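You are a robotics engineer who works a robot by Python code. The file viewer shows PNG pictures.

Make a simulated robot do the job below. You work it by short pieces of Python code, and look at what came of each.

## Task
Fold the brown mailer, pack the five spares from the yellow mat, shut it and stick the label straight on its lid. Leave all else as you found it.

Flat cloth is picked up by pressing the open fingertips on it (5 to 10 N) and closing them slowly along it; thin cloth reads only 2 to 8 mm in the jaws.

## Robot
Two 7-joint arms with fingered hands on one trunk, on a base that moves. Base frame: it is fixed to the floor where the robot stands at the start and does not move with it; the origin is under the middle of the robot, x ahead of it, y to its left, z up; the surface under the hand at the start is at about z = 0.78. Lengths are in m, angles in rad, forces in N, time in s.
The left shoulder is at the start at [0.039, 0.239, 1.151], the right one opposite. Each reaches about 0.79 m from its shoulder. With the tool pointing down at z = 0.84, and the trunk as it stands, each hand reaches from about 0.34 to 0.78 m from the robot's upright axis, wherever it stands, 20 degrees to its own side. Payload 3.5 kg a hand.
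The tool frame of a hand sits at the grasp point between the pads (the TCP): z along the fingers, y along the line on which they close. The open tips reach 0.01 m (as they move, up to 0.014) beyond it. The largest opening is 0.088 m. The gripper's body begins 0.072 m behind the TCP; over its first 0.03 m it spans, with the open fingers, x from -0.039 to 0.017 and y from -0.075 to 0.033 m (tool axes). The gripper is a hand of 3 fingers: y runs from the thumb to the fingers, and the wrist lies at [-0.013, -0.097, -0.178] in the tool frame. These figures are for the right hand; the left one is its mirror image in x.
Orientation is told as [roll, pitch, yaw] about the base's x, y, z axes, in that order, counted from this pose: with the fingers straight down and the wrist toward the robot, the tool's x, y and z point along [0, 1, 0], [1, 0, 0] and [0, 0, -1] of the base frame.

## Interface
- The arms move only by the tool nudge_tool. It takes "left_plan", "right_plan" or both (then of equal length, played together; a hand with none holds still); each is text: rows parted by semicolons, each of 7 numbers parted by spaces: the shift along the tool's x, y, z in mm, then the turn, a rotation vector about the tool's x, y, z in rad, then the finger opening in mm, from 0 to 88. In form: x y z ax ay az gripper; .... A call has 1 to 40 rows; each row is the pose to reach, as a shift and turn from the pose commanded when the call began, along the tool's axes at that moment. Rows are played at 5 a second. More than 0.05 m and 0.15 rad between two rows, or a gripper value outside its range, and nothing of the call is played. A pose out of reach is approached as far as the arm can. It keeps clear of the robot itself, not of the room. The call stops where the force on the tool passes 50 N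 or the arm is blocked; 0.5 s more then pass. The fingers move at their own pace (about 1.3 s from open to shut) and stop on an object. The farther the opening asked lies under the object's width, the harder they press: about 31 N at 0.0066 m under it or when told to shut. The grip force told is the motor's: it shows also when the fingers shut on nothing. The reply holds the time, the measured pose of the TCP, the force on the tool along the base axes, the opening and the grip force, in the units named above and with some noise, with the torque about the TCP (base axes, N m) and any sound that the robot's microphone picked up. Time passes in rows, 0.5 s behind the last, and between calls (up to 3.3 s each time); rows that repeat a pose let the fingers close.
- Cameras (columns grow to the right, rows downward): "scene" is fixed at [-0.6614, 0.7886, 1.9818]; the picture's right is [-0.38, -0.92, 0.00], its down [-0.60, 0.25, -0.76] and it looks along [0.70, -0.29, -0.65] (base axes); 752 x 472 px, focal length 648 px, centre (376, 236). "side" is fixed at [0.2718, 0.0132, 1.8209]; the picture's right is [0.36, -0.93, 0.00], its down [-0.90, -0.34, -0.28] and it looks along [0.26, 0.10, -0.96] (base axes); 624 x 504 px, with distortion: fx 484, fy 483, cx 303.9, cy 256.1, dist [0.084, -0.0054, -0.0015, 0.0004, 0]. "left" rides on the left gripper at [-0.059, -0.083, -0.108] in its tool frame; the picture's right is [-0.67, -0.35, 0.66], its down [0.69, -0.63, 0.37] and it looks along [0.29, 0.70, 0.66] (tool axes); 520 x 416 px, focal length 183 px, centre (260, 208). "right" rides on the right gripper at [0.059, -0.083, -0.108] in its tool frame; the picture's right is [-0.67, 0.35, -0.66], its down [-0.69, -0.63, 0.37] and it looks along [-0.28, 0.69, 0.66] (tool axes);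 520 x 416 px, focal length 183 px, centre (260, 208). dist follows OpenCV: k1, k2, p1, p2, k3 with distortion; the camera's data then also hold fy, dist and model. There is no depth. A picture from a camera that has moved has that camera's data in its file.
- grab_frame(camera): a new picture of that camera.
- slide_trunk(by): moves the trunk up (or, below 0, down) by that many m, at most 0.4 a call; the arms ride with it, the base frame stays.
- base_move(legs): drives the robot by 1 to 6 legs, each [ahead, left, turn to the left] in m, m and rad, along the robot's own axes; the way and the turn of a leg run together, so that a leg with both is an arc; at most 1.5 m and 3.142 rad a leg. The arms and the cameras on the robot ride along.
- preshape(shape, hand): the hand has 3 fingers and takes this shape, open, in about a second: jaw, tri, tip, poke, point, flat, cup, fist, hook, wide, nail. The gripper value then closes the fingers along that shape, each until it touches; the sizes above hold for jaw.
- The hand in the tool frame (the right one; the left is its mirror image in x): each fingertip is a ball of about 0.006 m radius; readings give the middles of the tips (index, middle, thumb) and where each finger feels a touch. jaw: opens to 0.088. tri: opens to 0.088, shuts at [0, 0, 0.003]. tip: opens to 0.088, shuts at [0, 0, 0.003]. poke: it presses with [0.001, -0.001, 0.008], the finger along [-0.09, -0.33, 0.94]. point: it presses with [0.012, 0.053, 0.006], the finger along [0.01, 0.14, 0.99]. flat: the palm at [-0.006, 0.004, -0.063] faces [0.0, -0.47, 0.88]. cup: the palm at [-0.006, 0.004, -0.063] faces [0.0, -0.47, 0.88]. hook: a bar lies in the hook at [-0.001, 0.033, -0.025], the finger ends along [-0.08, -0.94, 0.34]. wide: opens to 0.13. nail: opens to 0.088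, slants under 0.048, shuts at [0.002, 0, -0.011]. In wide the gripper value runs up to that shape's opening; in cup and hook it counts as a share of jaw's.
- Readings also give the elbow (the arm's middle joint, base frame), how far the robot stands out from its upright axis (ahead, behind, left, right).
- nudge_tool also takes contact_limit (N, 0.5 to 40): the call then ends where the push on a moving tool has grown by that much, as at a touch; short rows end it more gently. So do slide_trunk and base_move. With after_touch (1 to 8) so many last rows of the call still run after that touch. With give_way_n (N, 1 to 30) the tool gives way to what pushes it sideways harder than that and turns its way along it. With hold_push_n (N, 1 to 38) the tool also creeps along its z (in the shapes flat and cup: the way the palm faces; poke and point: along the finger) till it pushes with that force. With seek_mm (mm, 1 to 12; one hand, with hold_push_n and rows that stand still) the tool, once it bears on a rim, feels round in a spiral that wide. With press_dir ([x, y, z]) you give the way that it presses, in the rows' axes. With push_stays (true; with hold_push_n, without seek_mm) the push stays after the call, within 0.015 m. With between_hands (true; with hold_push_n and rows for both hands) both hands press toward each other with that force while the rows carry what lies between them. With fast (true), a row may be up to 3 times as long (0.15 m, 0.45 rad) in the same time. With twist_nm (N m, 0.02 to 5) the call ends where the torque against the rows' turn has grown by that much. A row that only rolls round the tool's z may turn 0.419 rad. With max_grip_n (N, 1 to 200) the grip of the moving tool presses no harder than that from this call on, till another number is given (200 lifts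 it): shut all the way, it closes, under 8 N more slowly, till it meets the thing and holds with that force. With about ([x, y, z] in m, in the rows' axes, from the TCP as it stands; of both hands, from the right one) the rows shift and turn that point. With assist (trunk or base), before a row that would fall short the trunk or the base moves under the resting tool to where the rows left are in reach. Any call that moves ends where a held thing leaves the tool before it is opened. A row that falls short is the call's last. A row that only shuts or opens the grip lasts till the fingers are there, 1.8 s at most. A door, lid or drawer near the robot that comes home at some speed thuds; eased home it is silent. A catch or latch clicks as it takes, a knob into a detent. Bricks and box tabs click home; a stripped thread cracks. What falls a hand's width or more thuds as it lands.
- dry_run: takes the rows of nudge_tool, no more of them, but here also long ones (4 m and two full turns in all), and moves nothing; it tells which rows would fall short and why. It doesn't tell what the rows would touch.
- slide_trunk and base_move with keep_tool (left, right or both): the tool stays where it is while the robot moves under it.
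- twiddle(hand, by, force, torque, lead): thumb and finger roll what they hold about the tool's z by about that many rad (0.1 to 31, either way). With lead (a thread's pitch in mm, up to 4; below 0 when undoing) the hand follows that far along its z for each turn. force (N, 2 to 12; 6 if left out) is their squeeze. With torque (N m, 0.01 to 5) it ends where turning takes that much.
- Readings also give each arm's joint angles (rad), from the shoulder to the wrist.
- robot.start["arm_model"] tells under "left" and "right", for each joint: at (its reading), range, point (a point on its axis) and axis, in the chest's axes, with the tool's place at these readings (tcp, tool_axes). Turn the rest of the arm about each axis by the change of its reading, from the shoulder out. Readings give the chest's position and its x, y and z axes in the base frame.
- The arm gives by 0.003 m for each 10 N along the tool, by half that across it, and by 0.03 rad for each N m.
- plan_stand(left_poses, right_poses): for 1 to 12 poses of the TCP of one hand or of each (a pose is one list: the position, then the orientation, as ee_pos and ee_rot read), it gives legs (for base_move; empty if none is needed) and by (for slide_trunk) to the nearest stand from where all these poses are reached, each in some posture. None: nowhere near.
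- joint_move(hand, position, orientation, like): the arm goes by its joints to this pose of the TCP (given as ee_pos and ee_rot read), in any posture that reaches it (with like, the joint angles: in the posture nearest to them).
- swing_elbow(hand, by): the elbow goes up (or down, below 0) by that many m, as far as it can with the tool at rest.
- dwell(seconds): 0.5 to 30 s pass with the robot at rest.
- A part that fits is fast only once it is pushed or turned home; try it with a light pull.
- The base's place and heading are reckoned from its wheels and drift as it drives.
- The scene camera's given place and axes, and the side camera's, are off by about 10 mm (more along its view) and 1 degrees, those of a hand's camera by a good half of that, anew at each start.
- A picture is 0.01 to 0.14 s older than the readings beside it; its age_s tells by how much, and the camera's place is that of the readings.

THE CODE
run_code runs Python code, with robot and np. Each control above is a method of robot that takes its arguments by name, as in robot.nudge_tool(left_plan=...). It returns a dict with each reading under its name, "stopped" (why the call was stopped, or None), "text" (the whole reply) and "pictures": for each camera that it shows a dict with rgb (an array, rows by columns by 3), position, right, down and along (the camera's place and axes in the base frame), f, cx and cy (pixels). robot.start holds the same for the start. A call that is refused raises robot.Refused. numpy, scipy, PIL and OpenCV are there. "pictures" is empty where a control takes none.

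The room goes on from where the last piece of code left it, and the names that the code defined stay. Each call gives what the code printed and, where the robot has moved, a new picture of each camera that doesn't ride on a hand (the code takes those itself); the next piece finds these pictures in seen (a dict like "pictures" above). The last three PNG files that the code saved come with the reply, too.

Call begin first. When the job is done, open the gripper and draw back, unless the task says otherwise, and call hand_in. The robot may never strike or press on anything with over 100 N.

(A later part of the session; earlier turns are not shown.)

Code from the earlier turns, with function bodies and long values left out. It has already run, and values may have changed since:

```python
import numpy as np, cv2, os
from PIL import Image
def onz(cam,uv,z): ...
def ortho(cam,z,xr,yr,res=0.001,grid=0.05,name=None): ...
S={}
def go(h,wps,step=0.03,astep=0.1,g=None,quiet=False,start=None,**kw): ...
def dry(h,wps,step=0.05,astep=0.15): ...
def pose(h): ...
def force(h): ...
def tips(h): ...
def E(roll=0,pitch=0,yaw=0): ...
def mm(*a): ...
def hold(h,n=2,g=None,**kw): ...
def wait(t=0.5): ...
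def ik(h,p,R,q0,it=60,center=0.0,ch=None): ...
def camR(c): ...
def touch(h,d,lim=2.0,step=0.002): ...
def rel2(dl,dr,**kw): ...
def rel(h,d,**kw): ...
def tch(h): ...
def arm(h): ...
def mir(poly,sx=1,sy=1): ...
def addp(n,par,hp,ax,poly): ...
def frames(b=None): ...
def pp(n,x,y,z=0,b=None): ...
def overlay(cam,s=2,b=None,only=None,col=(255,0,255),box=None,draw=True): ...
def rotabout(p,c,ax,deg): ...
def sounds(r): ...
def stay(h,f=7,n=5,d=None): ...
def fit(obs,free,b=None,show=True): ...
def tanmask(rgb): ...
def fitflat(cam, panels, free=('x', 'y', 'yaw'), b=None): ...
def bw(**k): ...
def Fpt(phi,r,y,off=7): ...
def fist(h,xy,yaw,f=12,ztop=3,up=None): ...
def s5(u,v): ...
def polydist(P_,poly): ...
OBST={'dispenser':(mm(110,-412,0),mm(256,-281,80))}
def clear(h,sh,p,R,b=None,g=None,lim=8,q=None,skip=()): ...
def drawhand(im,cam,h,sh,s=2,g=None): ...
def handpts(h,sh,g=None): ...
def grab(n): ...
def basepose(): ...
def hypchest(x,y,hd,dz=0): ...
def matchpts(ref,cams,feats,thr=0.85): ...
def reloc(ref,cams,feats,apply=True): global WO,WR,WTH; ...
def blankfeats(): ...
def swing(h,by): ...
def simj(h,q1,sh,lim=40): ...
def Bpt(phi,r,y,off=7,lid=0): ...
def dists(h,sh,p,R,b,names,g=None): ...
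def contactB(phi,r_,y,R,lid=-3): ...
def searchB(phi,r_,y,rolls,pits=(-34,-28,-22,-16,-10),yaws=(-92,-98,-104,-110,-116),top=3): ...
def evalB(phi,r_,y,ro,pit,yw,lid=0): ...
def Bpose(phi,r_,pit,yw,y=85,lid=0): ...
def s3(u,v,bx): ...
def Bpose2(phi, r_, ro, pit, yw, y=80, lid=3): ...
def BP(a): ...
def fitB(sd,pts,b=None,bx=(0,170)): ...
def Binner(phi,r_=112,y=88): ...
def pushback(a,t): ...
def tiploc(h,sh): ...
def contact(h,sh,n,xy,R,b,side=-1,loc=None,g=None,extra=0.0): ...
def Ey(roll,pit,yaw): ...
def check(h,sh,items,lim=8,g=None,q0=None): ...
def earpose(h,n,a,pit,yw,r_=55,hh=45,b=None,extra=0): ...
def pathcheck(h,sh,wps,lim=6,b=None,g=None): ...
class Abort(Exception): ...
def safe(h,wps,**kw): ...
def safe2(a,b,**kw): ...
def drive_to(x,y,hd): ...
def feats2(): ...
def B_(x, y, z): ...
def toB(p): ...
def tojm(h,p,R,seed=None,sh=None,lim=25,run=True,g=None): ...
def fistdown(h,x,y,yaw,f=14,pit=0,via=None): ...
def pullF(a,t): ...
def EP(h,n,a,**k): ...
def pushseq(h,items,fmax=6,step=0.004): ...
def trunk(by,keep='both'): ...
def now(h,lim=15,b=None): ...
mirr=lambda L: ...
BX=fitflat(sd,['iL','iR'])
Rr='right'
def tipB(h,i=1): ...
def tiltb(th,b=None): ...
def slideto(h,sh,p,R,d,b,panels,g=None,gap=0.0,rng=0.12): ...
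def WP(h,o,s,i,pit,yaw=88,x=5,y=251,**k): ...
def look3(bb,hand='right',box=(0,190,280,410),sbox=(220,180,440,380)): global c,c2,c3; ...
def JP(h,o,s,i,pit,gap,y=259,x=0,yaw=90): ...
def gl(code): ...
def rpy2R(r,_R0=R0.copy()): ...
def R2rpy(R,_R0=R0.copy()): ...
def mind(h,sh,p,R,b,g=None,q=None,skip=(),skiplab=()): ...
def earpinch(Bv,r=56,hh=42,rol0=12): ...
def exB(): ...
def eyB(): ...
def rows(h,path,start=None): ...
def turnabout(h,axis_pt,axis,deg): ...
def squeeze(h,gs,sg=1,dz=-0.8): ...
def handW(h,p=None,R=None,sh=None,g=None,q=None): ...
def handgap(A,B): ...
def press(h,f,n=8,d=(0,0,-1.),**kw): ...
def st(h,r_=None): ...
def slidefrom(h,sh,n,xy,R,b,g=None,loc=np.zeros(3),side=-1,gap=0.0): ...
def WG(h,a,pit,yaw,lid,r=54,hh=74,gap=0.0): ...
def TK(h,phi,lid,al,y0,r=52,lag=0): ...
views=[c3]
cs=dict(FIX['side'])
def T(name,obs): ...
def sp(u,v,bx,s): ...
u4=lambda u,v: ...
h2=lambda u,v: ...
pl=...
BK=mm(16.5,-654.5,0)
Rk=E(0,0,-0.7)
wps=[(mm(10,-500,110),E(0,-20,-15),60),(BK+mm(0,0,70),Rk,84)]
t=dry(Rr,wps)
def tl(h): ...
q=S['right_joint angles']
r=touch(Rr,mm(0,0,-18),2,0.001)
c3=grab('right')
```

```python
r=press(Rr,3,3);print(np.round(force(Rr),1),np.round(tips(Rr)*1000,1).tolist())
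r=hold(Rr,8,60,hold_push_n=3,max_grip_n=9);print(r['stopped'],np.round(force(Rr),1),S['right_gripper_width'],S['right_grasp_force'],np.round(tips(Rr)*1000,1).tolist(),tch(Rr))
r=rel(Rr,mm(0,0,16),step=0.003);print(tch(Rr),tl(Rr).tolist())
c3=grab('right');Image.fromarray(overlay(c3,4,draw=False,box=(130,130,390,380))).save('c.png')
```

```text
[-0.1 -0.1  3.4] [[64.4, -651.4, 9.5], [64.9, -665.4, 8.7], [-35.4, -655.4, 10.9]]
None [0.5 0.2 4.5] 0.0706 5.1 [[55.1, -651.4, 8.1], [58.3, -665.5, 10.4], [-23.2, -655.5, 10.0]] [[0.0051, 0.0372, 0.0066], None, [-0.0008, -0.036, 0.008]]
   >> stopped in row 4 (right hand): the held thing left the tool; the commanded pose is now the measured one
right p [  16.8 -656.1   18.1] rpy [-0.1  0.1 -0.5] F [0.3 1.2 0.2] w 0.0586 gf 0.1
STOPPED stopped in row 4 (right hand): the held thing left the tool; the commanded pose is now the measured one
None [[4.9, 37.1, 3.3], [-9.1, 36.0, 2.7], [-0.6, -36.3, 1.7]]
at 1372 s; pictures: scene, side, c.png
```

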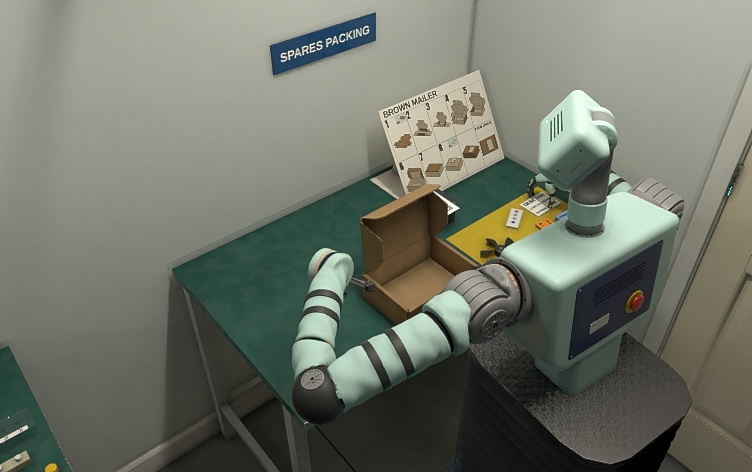

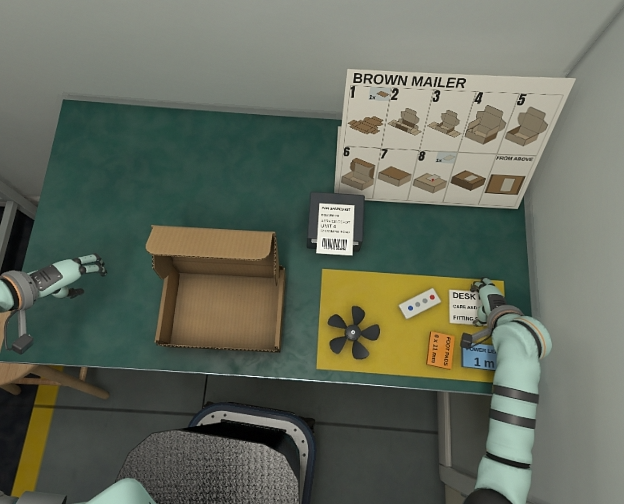

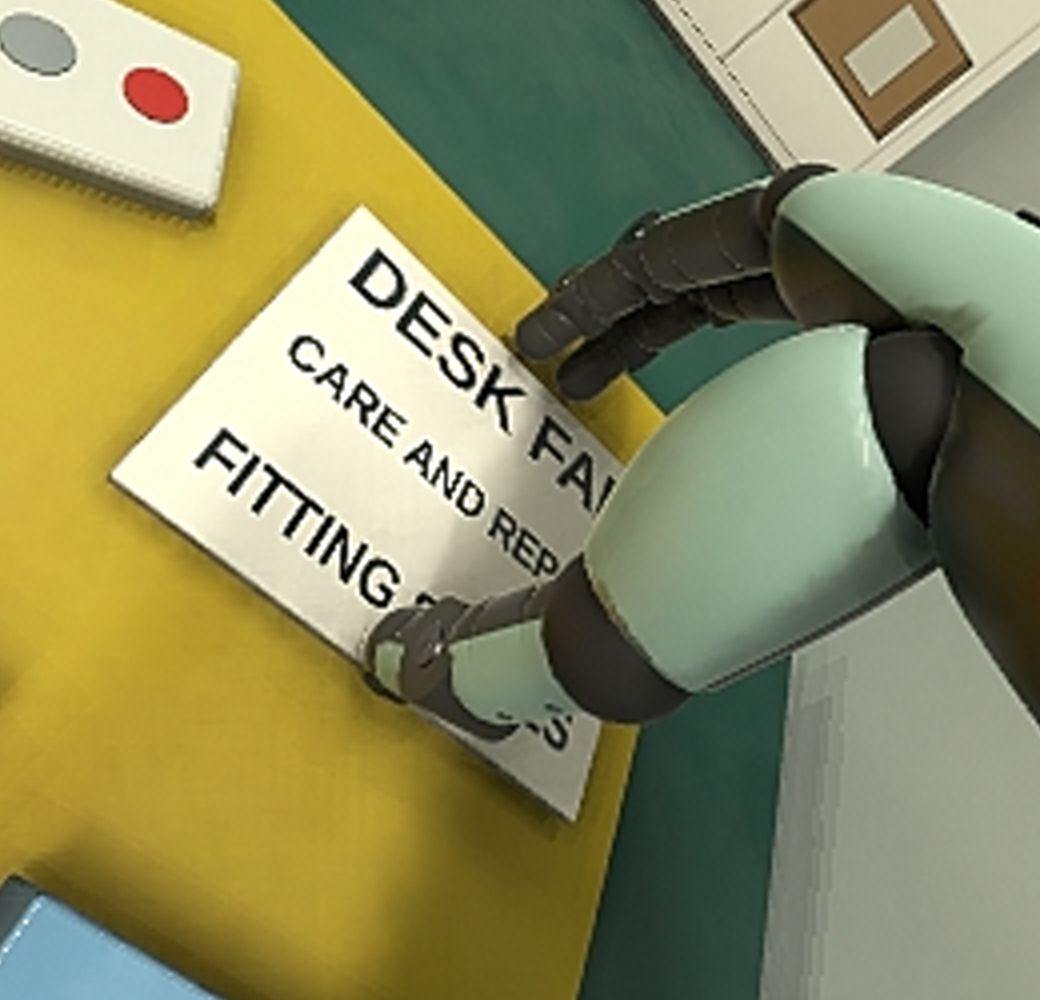

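```python
hold(Rr,5,84)
cn=[onz(c3,sp(*uv,(130,130),4),0.005) for uv in [(361,205),(110,477),(575,820)]];print(np.round(np.array(cn)*1000,1))
BK=(cn[0]+cn[2])/2;BK[2]=0;yk=np.degrees(np.arctan2(*(cn[1]-cn[2])[[0,1]]))*-1;print(BK,yk)
Rk=E(0,-2,yk)
safe(Rr,[(BK+mm(0,0,19),Rk,82)],step=0.006);wait(0.5)
r=touch(Rr,mm(0,0,-14),2,0.001);print(np.round(force(Rr),1),np.round(tips(Rr)*1000,1).tolist(),tch(Rr))
r=press(Rr,7,5);print(np.round(force(Rr),1),np.round(tips(Rr)*1000,1).tolist(),tch(Rr))
r=hold(Rr,8,60,hold_push_n=7,max_grip_n=12);print(r['stopped'],np.round(force(Rr),1),S['right_gripper_width'],S['right_grasp_force'],np.round(tips(Rr)*1000,1).tolist(),tch(Rr),tl(Rr).tolist())
c3=grab('right');Image.fromarray(overlay(c3,4,draw=False,box=(130,130,390,380))).save('c.png')
```

```text
[[  50.3 -601.8    5. ]
 [ -22.5 -602.     5. ]
 [ -22.6 -704.9    5. ]]
[ 0.0139 -0.6534  0.    ] -0.022070440970239268
right p [  13.2 -652.5   20. ] rpy [ 0.1 -1.9 -0.1] F [-0.1  0.8  0.4] w 0.0811 gf 0.1
[-0.2  0.5  1.5] [[60.8, -647.4, 8.5], [61.0, -661.8, 7.7], [-33.8, -653.3, 6.9]] [None, None, [-0.0001, -0.0482, 0.0071]]
[-3.1 -0.9  5.3] [[58.3, -647.9, 7.0], [58.5, -662.3, 6.2], [-35.9, -652.7, 6.2]] [None, [-0.0075, 0.0495, 0.01], [0.0027, -0.0524, 0.0069]]
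None [-4.6 -0.2  7.4] 0.0661 4.7 [[49.5, -647.1, 8.8], [51.0, -661.4, 9.0], [-31.5, -652.7, 8.0]] [[0.0053, 0.0341, 0.0062], [-0.0089, 0.0345, 0.0059], [0.0009, -0.0428, 0.0054]] [[5.2, 37.9, 3.4], [-9.1, 39.5, 3.2], [-0.6, -43.1, 1.9]]
at 1381 s; pictures: scene, side, c.png
```

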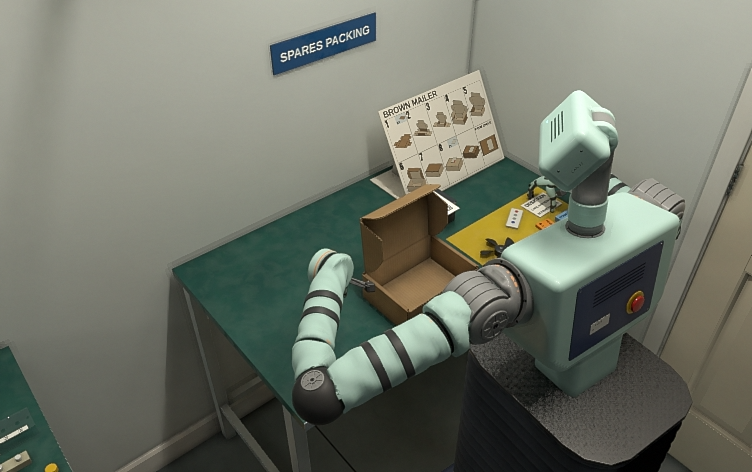

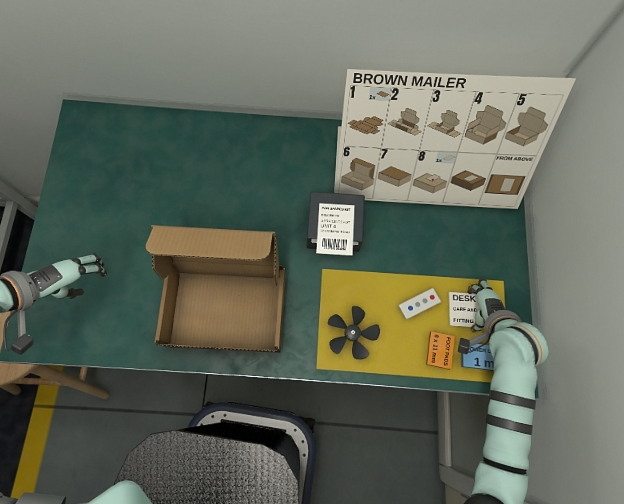

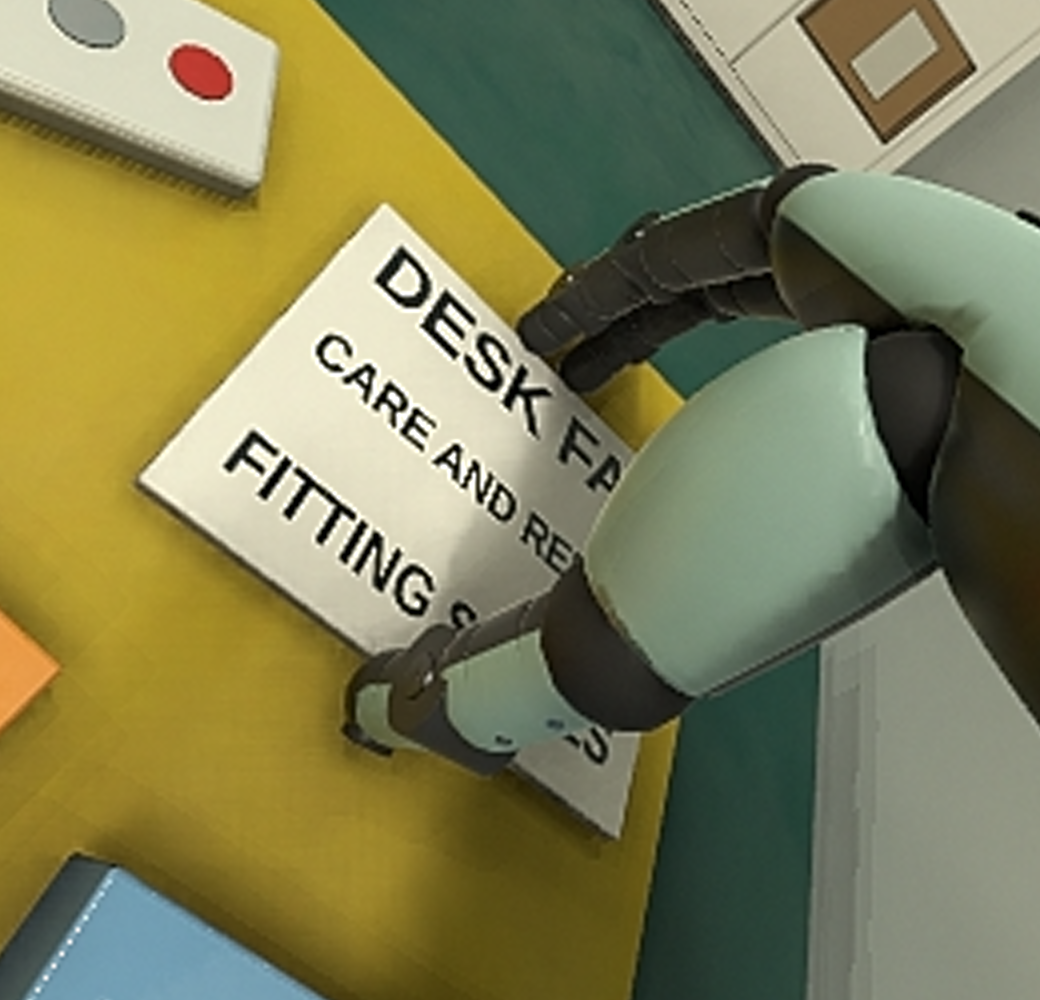

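```python
for dz in (1.5,1.5,2,6):
    r=rel(Rr,mm(0,0,dz),step=0.001,quiet=True);print(r['stopped'],np.round(force(Rr),1),S['right_gripper_width'],S['right_grasp_force'],np.round(tips(Rr)*1000,1).tolist(),tch(Rr))
    if r['stopped']: break
c3=grab('right');Image.fromarray(overlay(c3,4,draw=False,box=(130,130,390,380))).save('c.png')
```

```text
None [-1.4 -0.6  5.3] 0.065 4.4 [[50.7, -646.9, 9.4], [52.2, -661.2, 9.6], [-28.6, -652.1, 7.8]] [[0.0051, 0.0364, 0.0066], [-0.0088, 0.0359, 0.0072], [0.0008, -0.0401, 0.0048]]
None [-2.  -0.7  3.5] 0.0637 4.8 [[49.7, -647.4, 10.1], [50.7, -661.8, 12.7], [-25.0, -651.7, 10.6]] [[0.0062, 0.0352, 0.0091], [-0.0115, 0.0368, 0.0094], [-0.0001, -0.0366, 0.0063]]
None [0.1 0.2 2. ] 0.0639 5.6 [[48.3, -648.5, 10.6], [49.3, -662.9, 13.2], [-25.4, -653.7, 10.4]] [[0.0084, 0.0371, 0.0109], [-0.0108, 0.037, 0.01], [0.0007, -0.0358, 0.007]]
   >> stopped in row 6 (right hand): the held thing left the tool; the commanded pose is now the measured one
stopped in row 6 (right hand): the held thing left the tool; the commanded pose is now the measured one [ 0.5  0.  -0.7] 0.0616 0.0 [[47.6, -647.1, 14.5], [48.4, -661.2, 16.2], [-23.2, -651.9, 13.7]] None
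at 1385 s; pictures: scene, side, c.png
```

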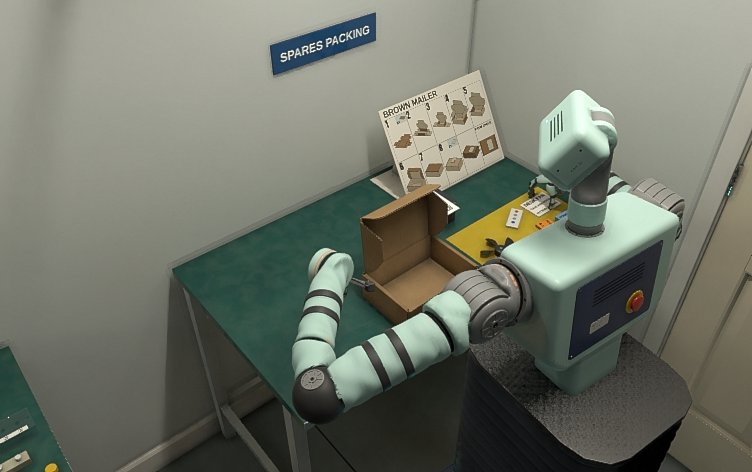

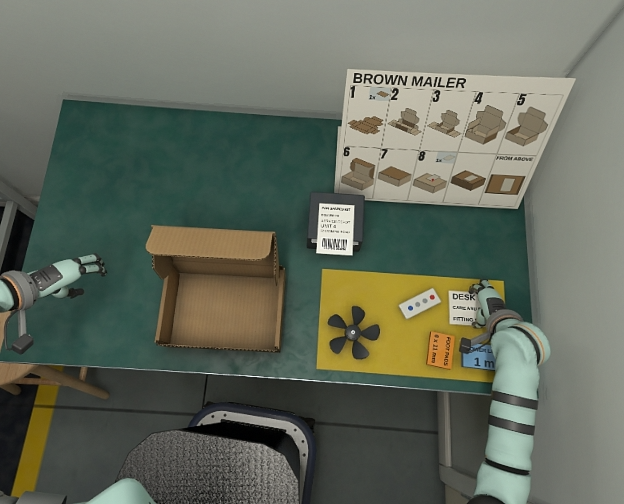

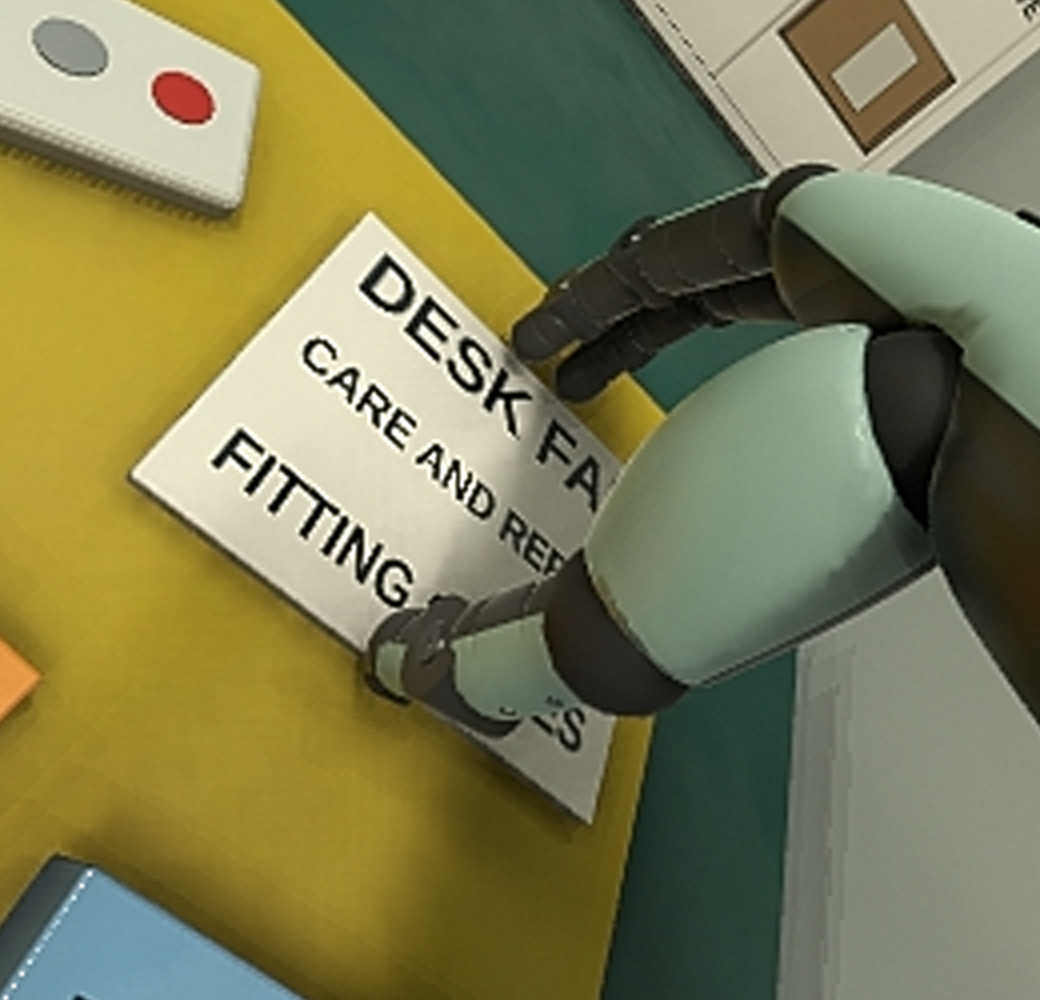

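```python
def rect(pts):
    pts=np.array(pts);ctr=pts.mean(0);e=(pts[0]-pts[3]+pts[1]-pts[2]);f=(pts[0]-pts[1]+pts[3]-pts[2])
    a1=np.degrees(np.arctan2(e[1],e[0]));a2=np.degrees(np.arctan2(f[1],f[0]))-90;l1,l2=np.linalg.norm(e)/2,np.linalg.norm(f)/2
    return ctr,(a1*l1+a2*l2)/(l1+l2),round(l1*1000,1),round(l2*1000,1)
BLU=rect([onz(cs,u4(*uv),0.018) for uv in [(652,689),(819,705),(821,806),(653,787)]]);print(BLU)
ORA=rect([onz(cs,u4(*uv),0.012) for uv in [(524,646),(620,660),(604,798),(509,778)]]);print(ORA)
REM=rect(pl);print(REM)
p,R=pose(Rr)
pb=np.r_[BLU[0][:2],0];Rb_=E(0,0,BLU[1])
wps=[(p+mm(0,0,35),R,76),(pb+mm(0,0,50),Rb_,76)]
t=dry(Rr,wps);assert 'every row' in t,t
safe(Rr,wps,step=0.015);arm(Rr);wait(0.5)
c3=grab('right');Image.fromarray(overlay(c3,2,draw=False)).save('c.png')
Image.fromarray(ortho(c3,0.018,(-0.15,0.0),(-0.74,-0.53),0.00025,grid=0.02)).save('a.png')
```

```text
(array([-0.0903, -0.6656,  0.018 ]), np.float64(-1.7728851834302488), np.float64(50.7), np.float64(84.3))
(array([-0.0826, -0.5802,  0.012 ]), np.float64(-7.011762288598935), np.float64(71.3), np.float64(49.5))
(array([ 0.0138, -0.538 ,  0.0108]), np.float64(30.690840571511828), np.float64(33.8), np.float64(85.4))
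right p [ -89.7 -666.4   49.5] rpy [-0.1 -0.1 -1.7] F [-0.   0.3 -0.6] w 0.0778 gf 0.1
right q [-0.093, 0.934, 0.271, 1.799, 1.349, -1.253, 0.288] elbow [-470. -631.  205.] wrist [-188. -678.  228.]
at 1388 s; pictures: scene, side, c.png, a.png
```

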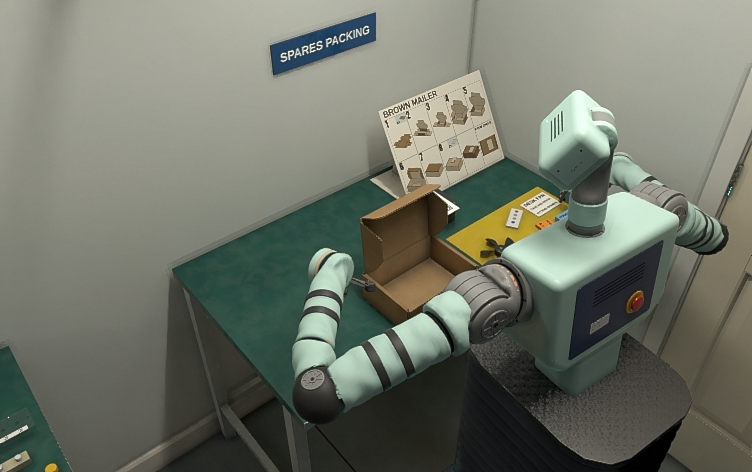

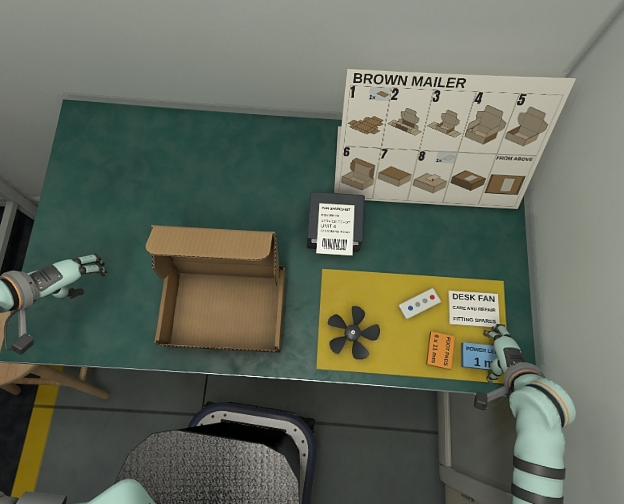

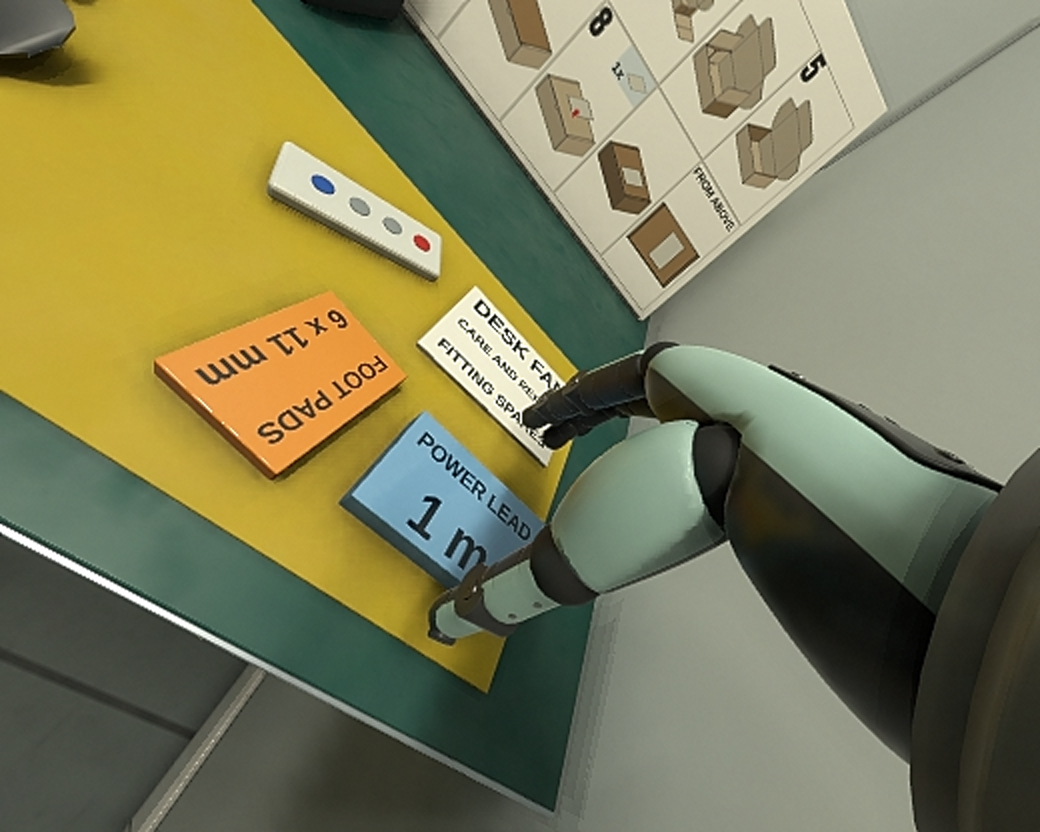

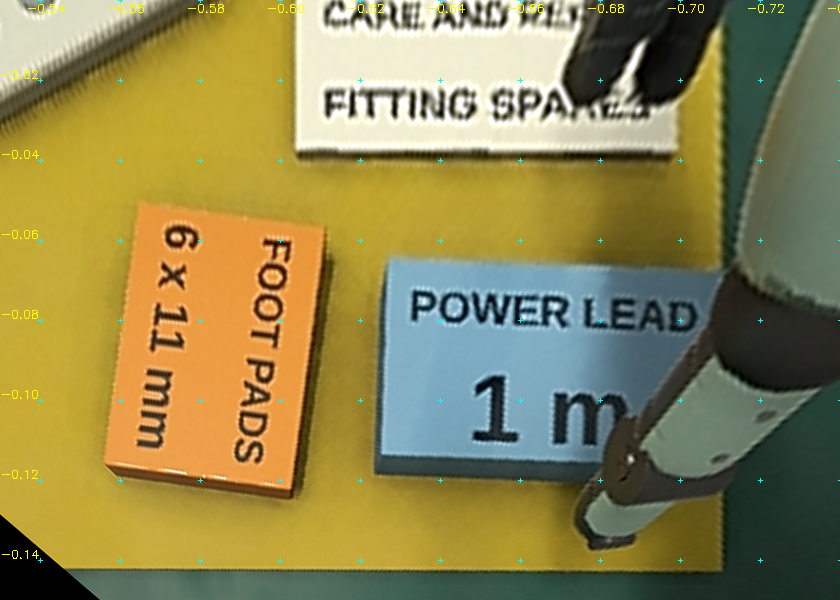

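```python
def pick(p,R,zg,go_,f=12,up=0.03):
    safe(Rr,[(np.r_[p[:2],zg/1000+0.012],R,go_)],step=0.01,quiet=True)
    r=go(Rr,[(np.r_[p[:2],zg/1000],R)],step=0.003,contact_limit=3,quiet=True);print('down',r['stopped'],np.round(pose(Rr)[0]*1000,1),np.round(force(Rr),1))
    r=hold(Rr,7,0,max_grip_n=f);print('grip',r['stopped'],S['right_gripper_width'],S['right_grasp_force'],tch(Rr),np.round(force(Rr),1))
    zp=pose(Rr)[0][2]
    r=rel(Rr,np.array([0,0,up]),step=0.006,quiet=True);print('lift',r['stopped'],S['right_gripper_width'],S['right_grasp_force'],tch(Rr),np.round(force(Rr),1))
    return zp
pb=mm(-90,-667,0)
zp=pick(pb,Rb_,14,70,12,0.04)
c3=grab('right');Image.fromarray(overlay(c3,2,draw=False)).save('c.png')
wpsB=[(mm(-90,-620,115),E(0,0,10)),(mm(-70,-380,118),E(0,0,50)),(B_(-30,-60,118),Ey(0,0,70)),(B_(-26,48,112),Ey(0,0,74)),(B_(-24,49,62),Ey(0,0,78)),(B_(-14,50,26),Ey(0,0,90))]
print(pathcheck(Rr,'jaw',wpsB,g=54,lim=10));print(dry(Rr,wpsB))
```

```text
down None [ -90.2 -665.9   14.5] [-0.4  0.2 -0.2]
grip None 0.0428 11.5 [[0.0047, 0.0233, 0.0036], [-0.0097, 0.0236, 0.0034], [-0.0011, -0.0266, 0.002]] [-0.1 -0.2 -0.7]
lift None 0.0428 12.6 [[0.0055, 0.0235, 0.0028], [-0.0092, 0.0232, 0.0038], [-0.0001, -0.0271, 0.0026]] [-0.2 -0.4 -0.2]
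0
every row is in reach
right fingertips at the last pose, as now bent (base frame): [[0.35, 0.3, 0.801], [0.363, 0.305, 0.801], [0.371, 0.248, 0.802]]
at 1394 s; pictures: scene, side, c.png
```

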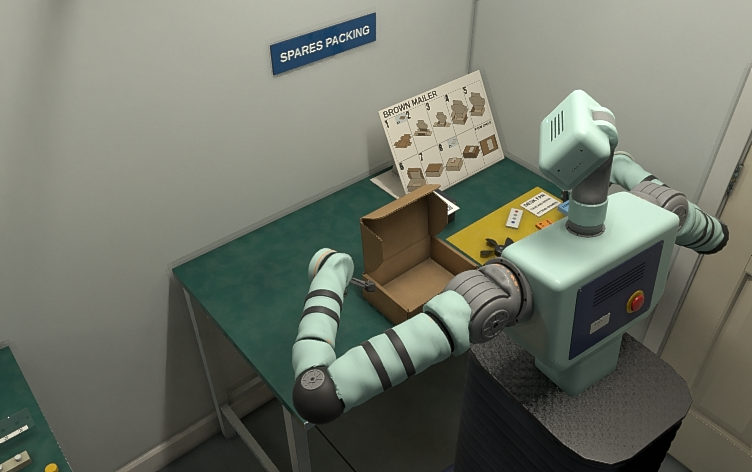

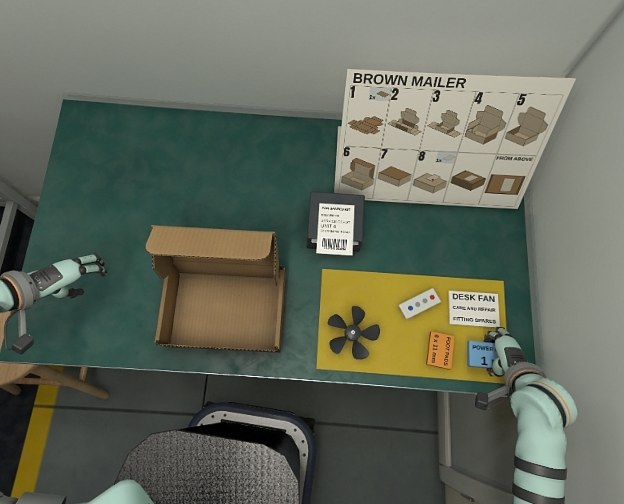

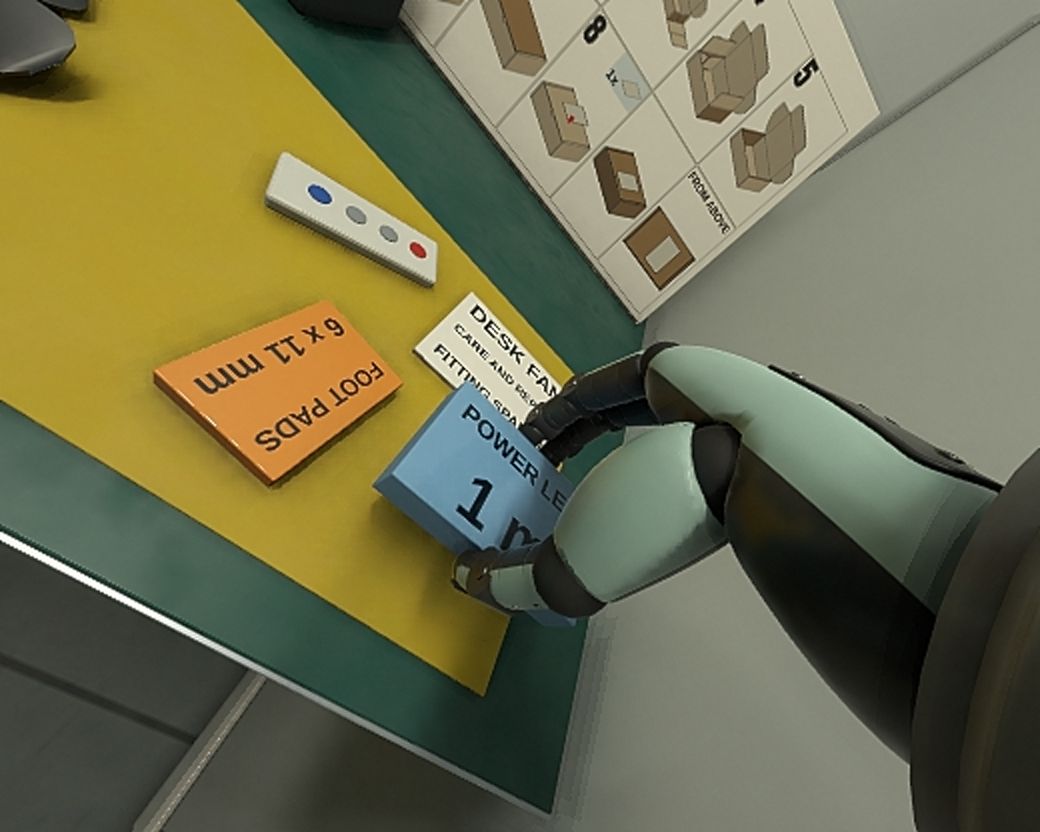

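```python
safe(Rr,wpsB[:4],step=0.025,astep=0.1);arm(Rr)
c=grab('side');Image.fromarray(overlay(c,4,box=(110,190,340,400))).save('a.png')
safe(Rr,wpsB[4:],step=0.008,astep=0.04,contact_limit=3);arm(Rr)
c3=grab('right');Image.fromarray(overlay(c3,2)).save('c.png')
c=grab('side');Image.fromarray(overlay(c,4,box=(110,190,340,400))).save('b.png')
```

```text
right p [-57.2 -72.6 112.5] rpy [-0.1  0.1 73.8] F [ 0.6 -0.4 -0.5] w 0.0428 gf 12.1
right q [0.93, 0.239, -0.824, 1.789, 1.37, -1.628, 0.417] elbow [-187. -414.  188.] wrist [ -74. -171.  291.]
right p [-43.4 -68.3  24.6] rpy [ 0.4  0.1 90.4] F [ 0.6 -0.5 -0.4] w 0.0425 gf 12.2
right q [0.902, 0.197, -0.894, 1.459, 1.482, -1.403, -0.188] elbow [-195. -402.  178.] wrist [ -31. -167.  204.]
at 1404 s; pictures: scene, side, a.png, c.png, b.png
```

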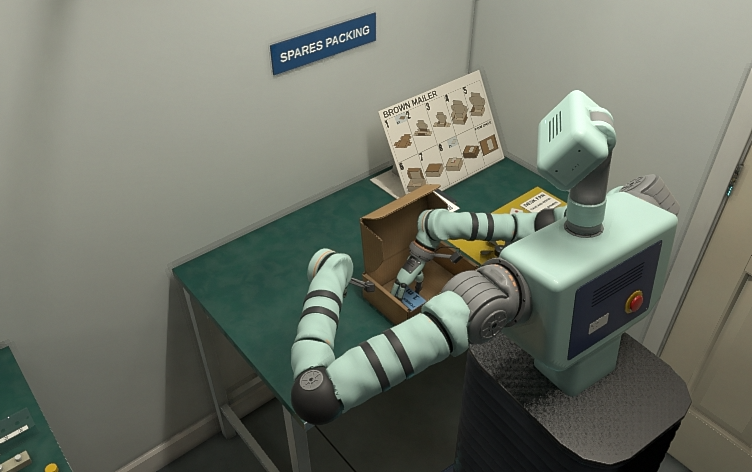

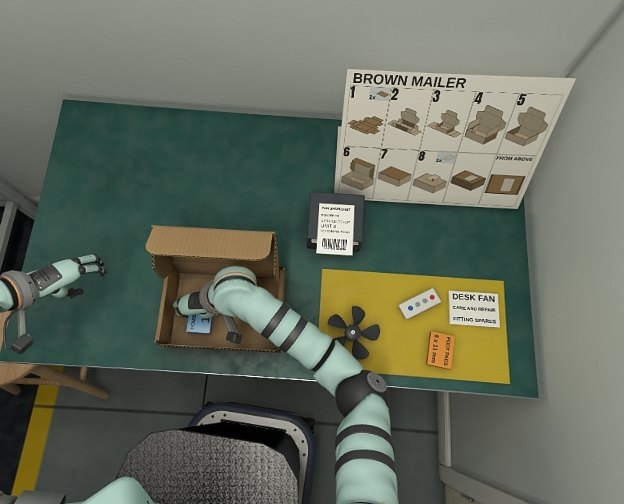

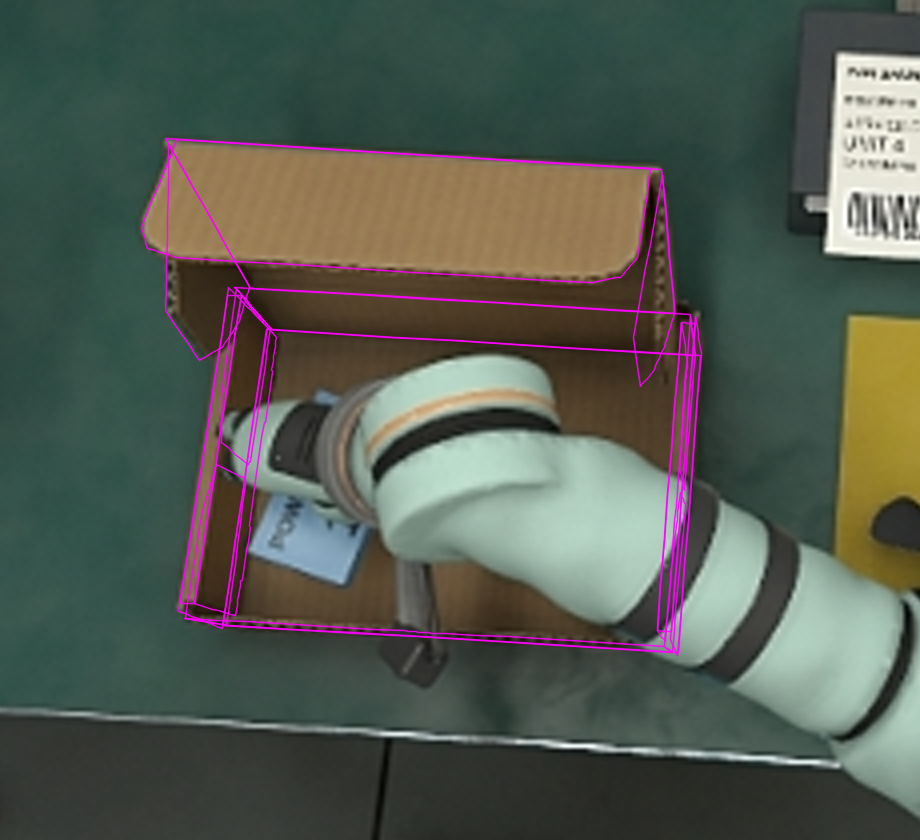

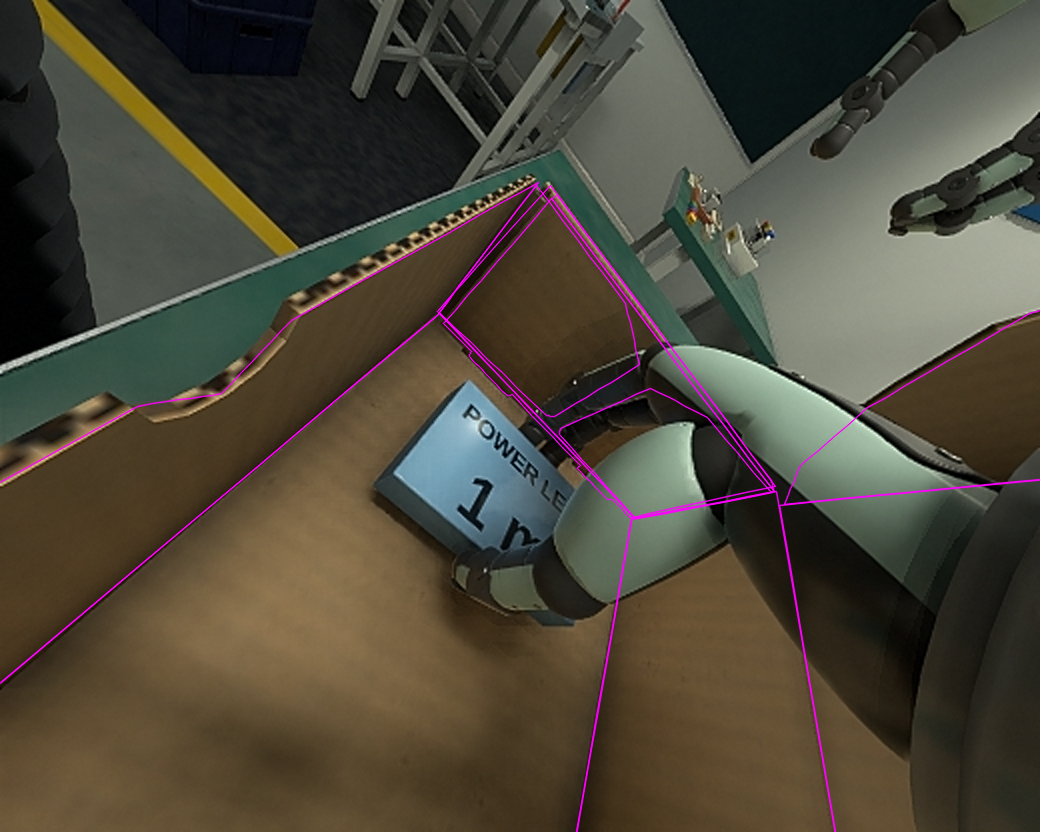

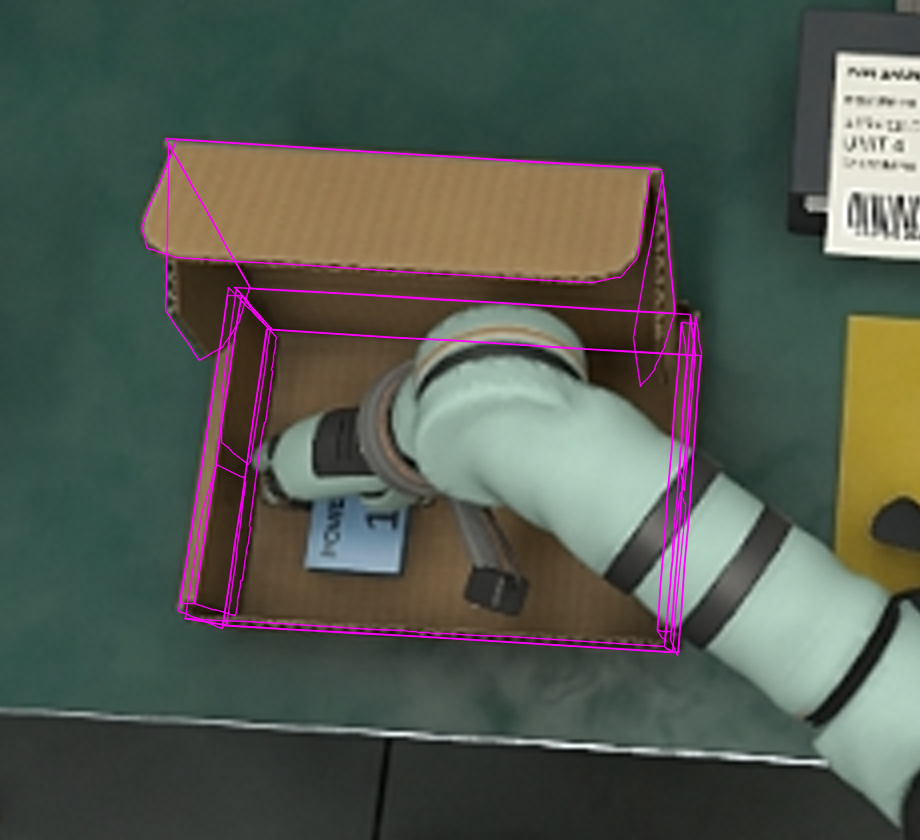

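```python
BX.update(wR=87)
def place(go_,dz=-16,lim=2.0):
    wait(0.5);r=touch(Rr,mm(0,0,dz),lim,0.001);print('set',r['stopped'] and r['stopped'][:20],toB(pose(Rr)[0]),np.round(force(Rr),1))
    r=hold(Rr,5,go_);print('open',S['right_gripper_width'],S['right_grasp_force'],tch(Rr))
safe(Rr,[(B_(-13,52,24),Ey(0,0,90))],step=0.004,quiet=True)
place(62)
out=[(B_(-14,52,40),Ey(0,0,90)),(B_(-24,49,66),Ey(0,0,78)),(B_(-28,44,112),Ey(0,0,72)),(B_(-40,-60,118),Ey(0,0,66))]
print(pathcheck(Rr,'jaw',out,g=62,lim=6))
safe(Rr,out,step=0.012,astep=0.06,quiet=True)
po=np.r_[ORA[0][:2],0]+mm(0,-1,0);Ro=E(0,0,ORA[1])
wps=[(mm(-75,-380,118),E(0,0,40),86),(po+mm(0,0,50),Ro,86)]
t=dry(Rr,wps);assert 'every row' in t,t
safe(Rr,wps,step=0.025);arm(Rr);wait(0.5)
c3=grab('right');Image.fromarray(ortho(c3,0.012,(-0.15,0.08),(-0.74,-0.47),0.00025,grid=0.02)).save('a.png')
c=grab('side');Image.fromarray(overlay(c,4,box=(110,190,340,400))).save('b.png')
```

```text
set stopped in row 12 (r [-13.7  52.4  14.3] [-0.5  0.3  0. ]
open 0.0628 0.0 None
0
right p [ -82.1 -581.    51.3] rpy [ 0.1  0.1 -7.4] F [ 0.5  0.8 -0.1] w 0.0819 gf 0.0
right q [-0.075, 1.047, 0.009, 2.054, 1.07, -1.237, 0.845] elbow [-463. -645.  226.] wrist [-182. -583.  229.]
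at 1419 s; pictures: scene, side, a.png, b.png
```

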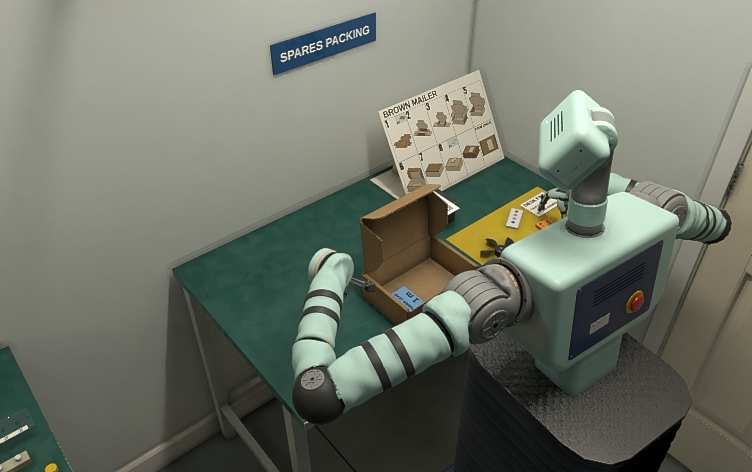

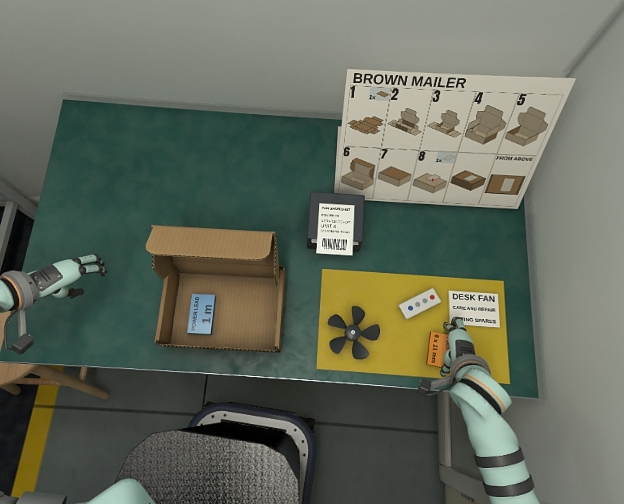

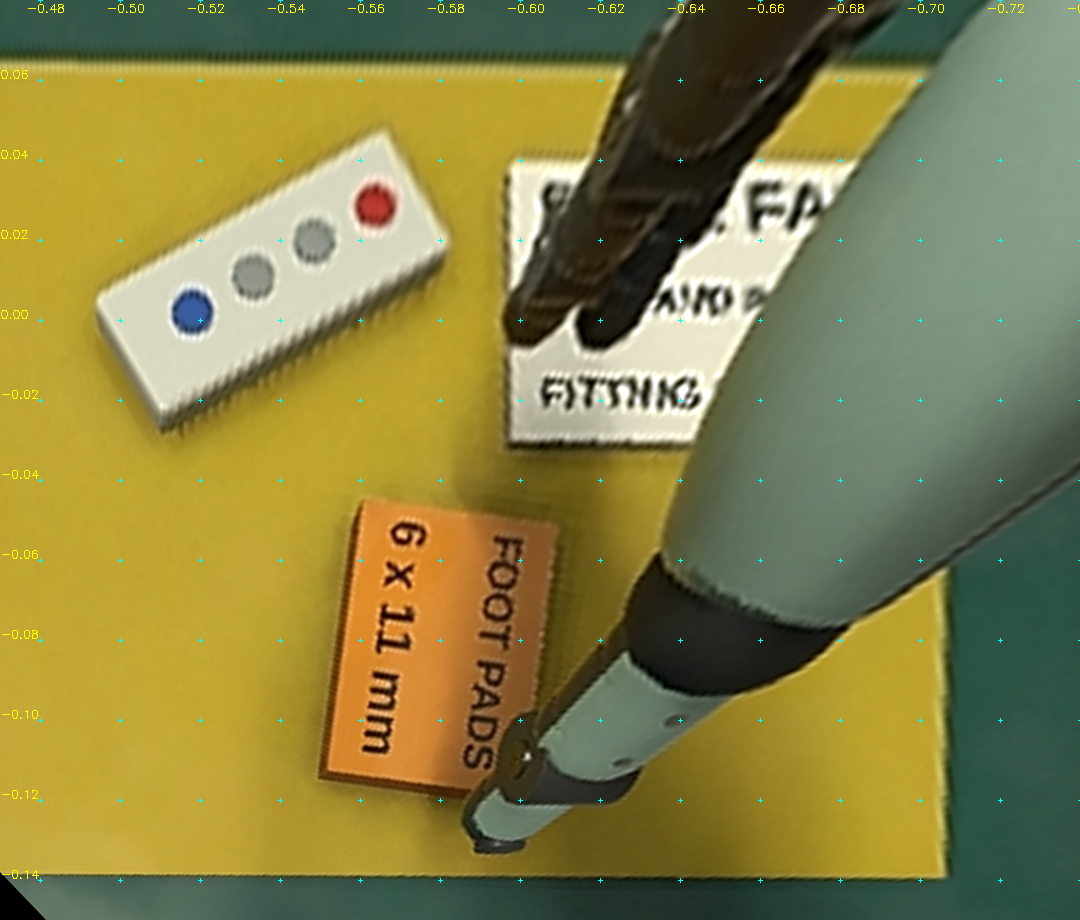

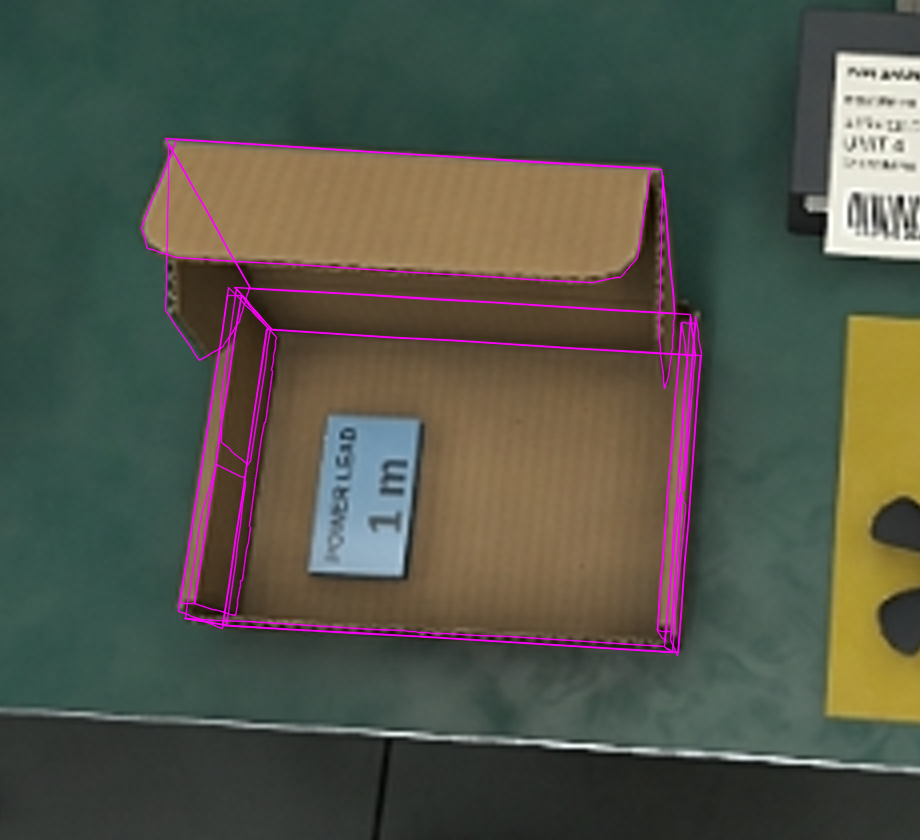

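```python
po=mm(-82.5,-580.5,0);Ro=E(0,0,-7.5)
zp=pick(po,Ro,13,86,12,0.04)
c3=grab('right');Image.fromarray(overlay(c3,2,draw=False)).save('c.png')
wpsO=[(mm(-70,-520,115),E(0,0,5)),(mm(-55,-330,120),E(0,0,20)),(B_(-22,-40,120),Ey(0,0,20)),(B_(-15,52,112),Ey(0,0,4)),(B_(-11,52,42),Ey(0,0,1))]
print(pathcheck(Rr,'jaw',wpsO,g=72,lim=10));print(dry(Rr,wpsO))
```

```text
down None [ -82.4 -582.2   13.4] [-0.1 -0.9  0.8]
grip None 0.0723 12.1 [[0.0052, 0.0353, 0.0018], [-0.0085, 0.0351, 0.0029], [-0.0003, -0.0336, 0.0015]] [ 1.3 -0.2  0.2]
lift None 0.072 11.7 [[0.0054, 0.0348, 0.002], [-0.0095, 0.035, 0.003], [0.0003, -0.0341, 0.0017]] [-0.5  0.9 -0.6]
  ! [ -54. -262.  120.] index0~wR:9 index1~wR:9
  ! [ -54. -251.  120.] middle0~wR:1 middle1~wR:1 index0~wR:7 index1~wR:8 middle2~wR:10
  ! [ -54. -239.  120.] middle0~wR:-5 middle1~wR:-5 middle2~wR:6
  ! [ -53. -228.  120.] middle0~wR:4 middle1~wR:5
4
every row is in reach
right fingertips at the last pose, as now bent (base frame): [[0.402, 0.297, 0.816], [0.406, 0.283, 0.818], [0.33, 0.268, 0.818]]
at 1425 s; pictures: scene, side, c.png
```

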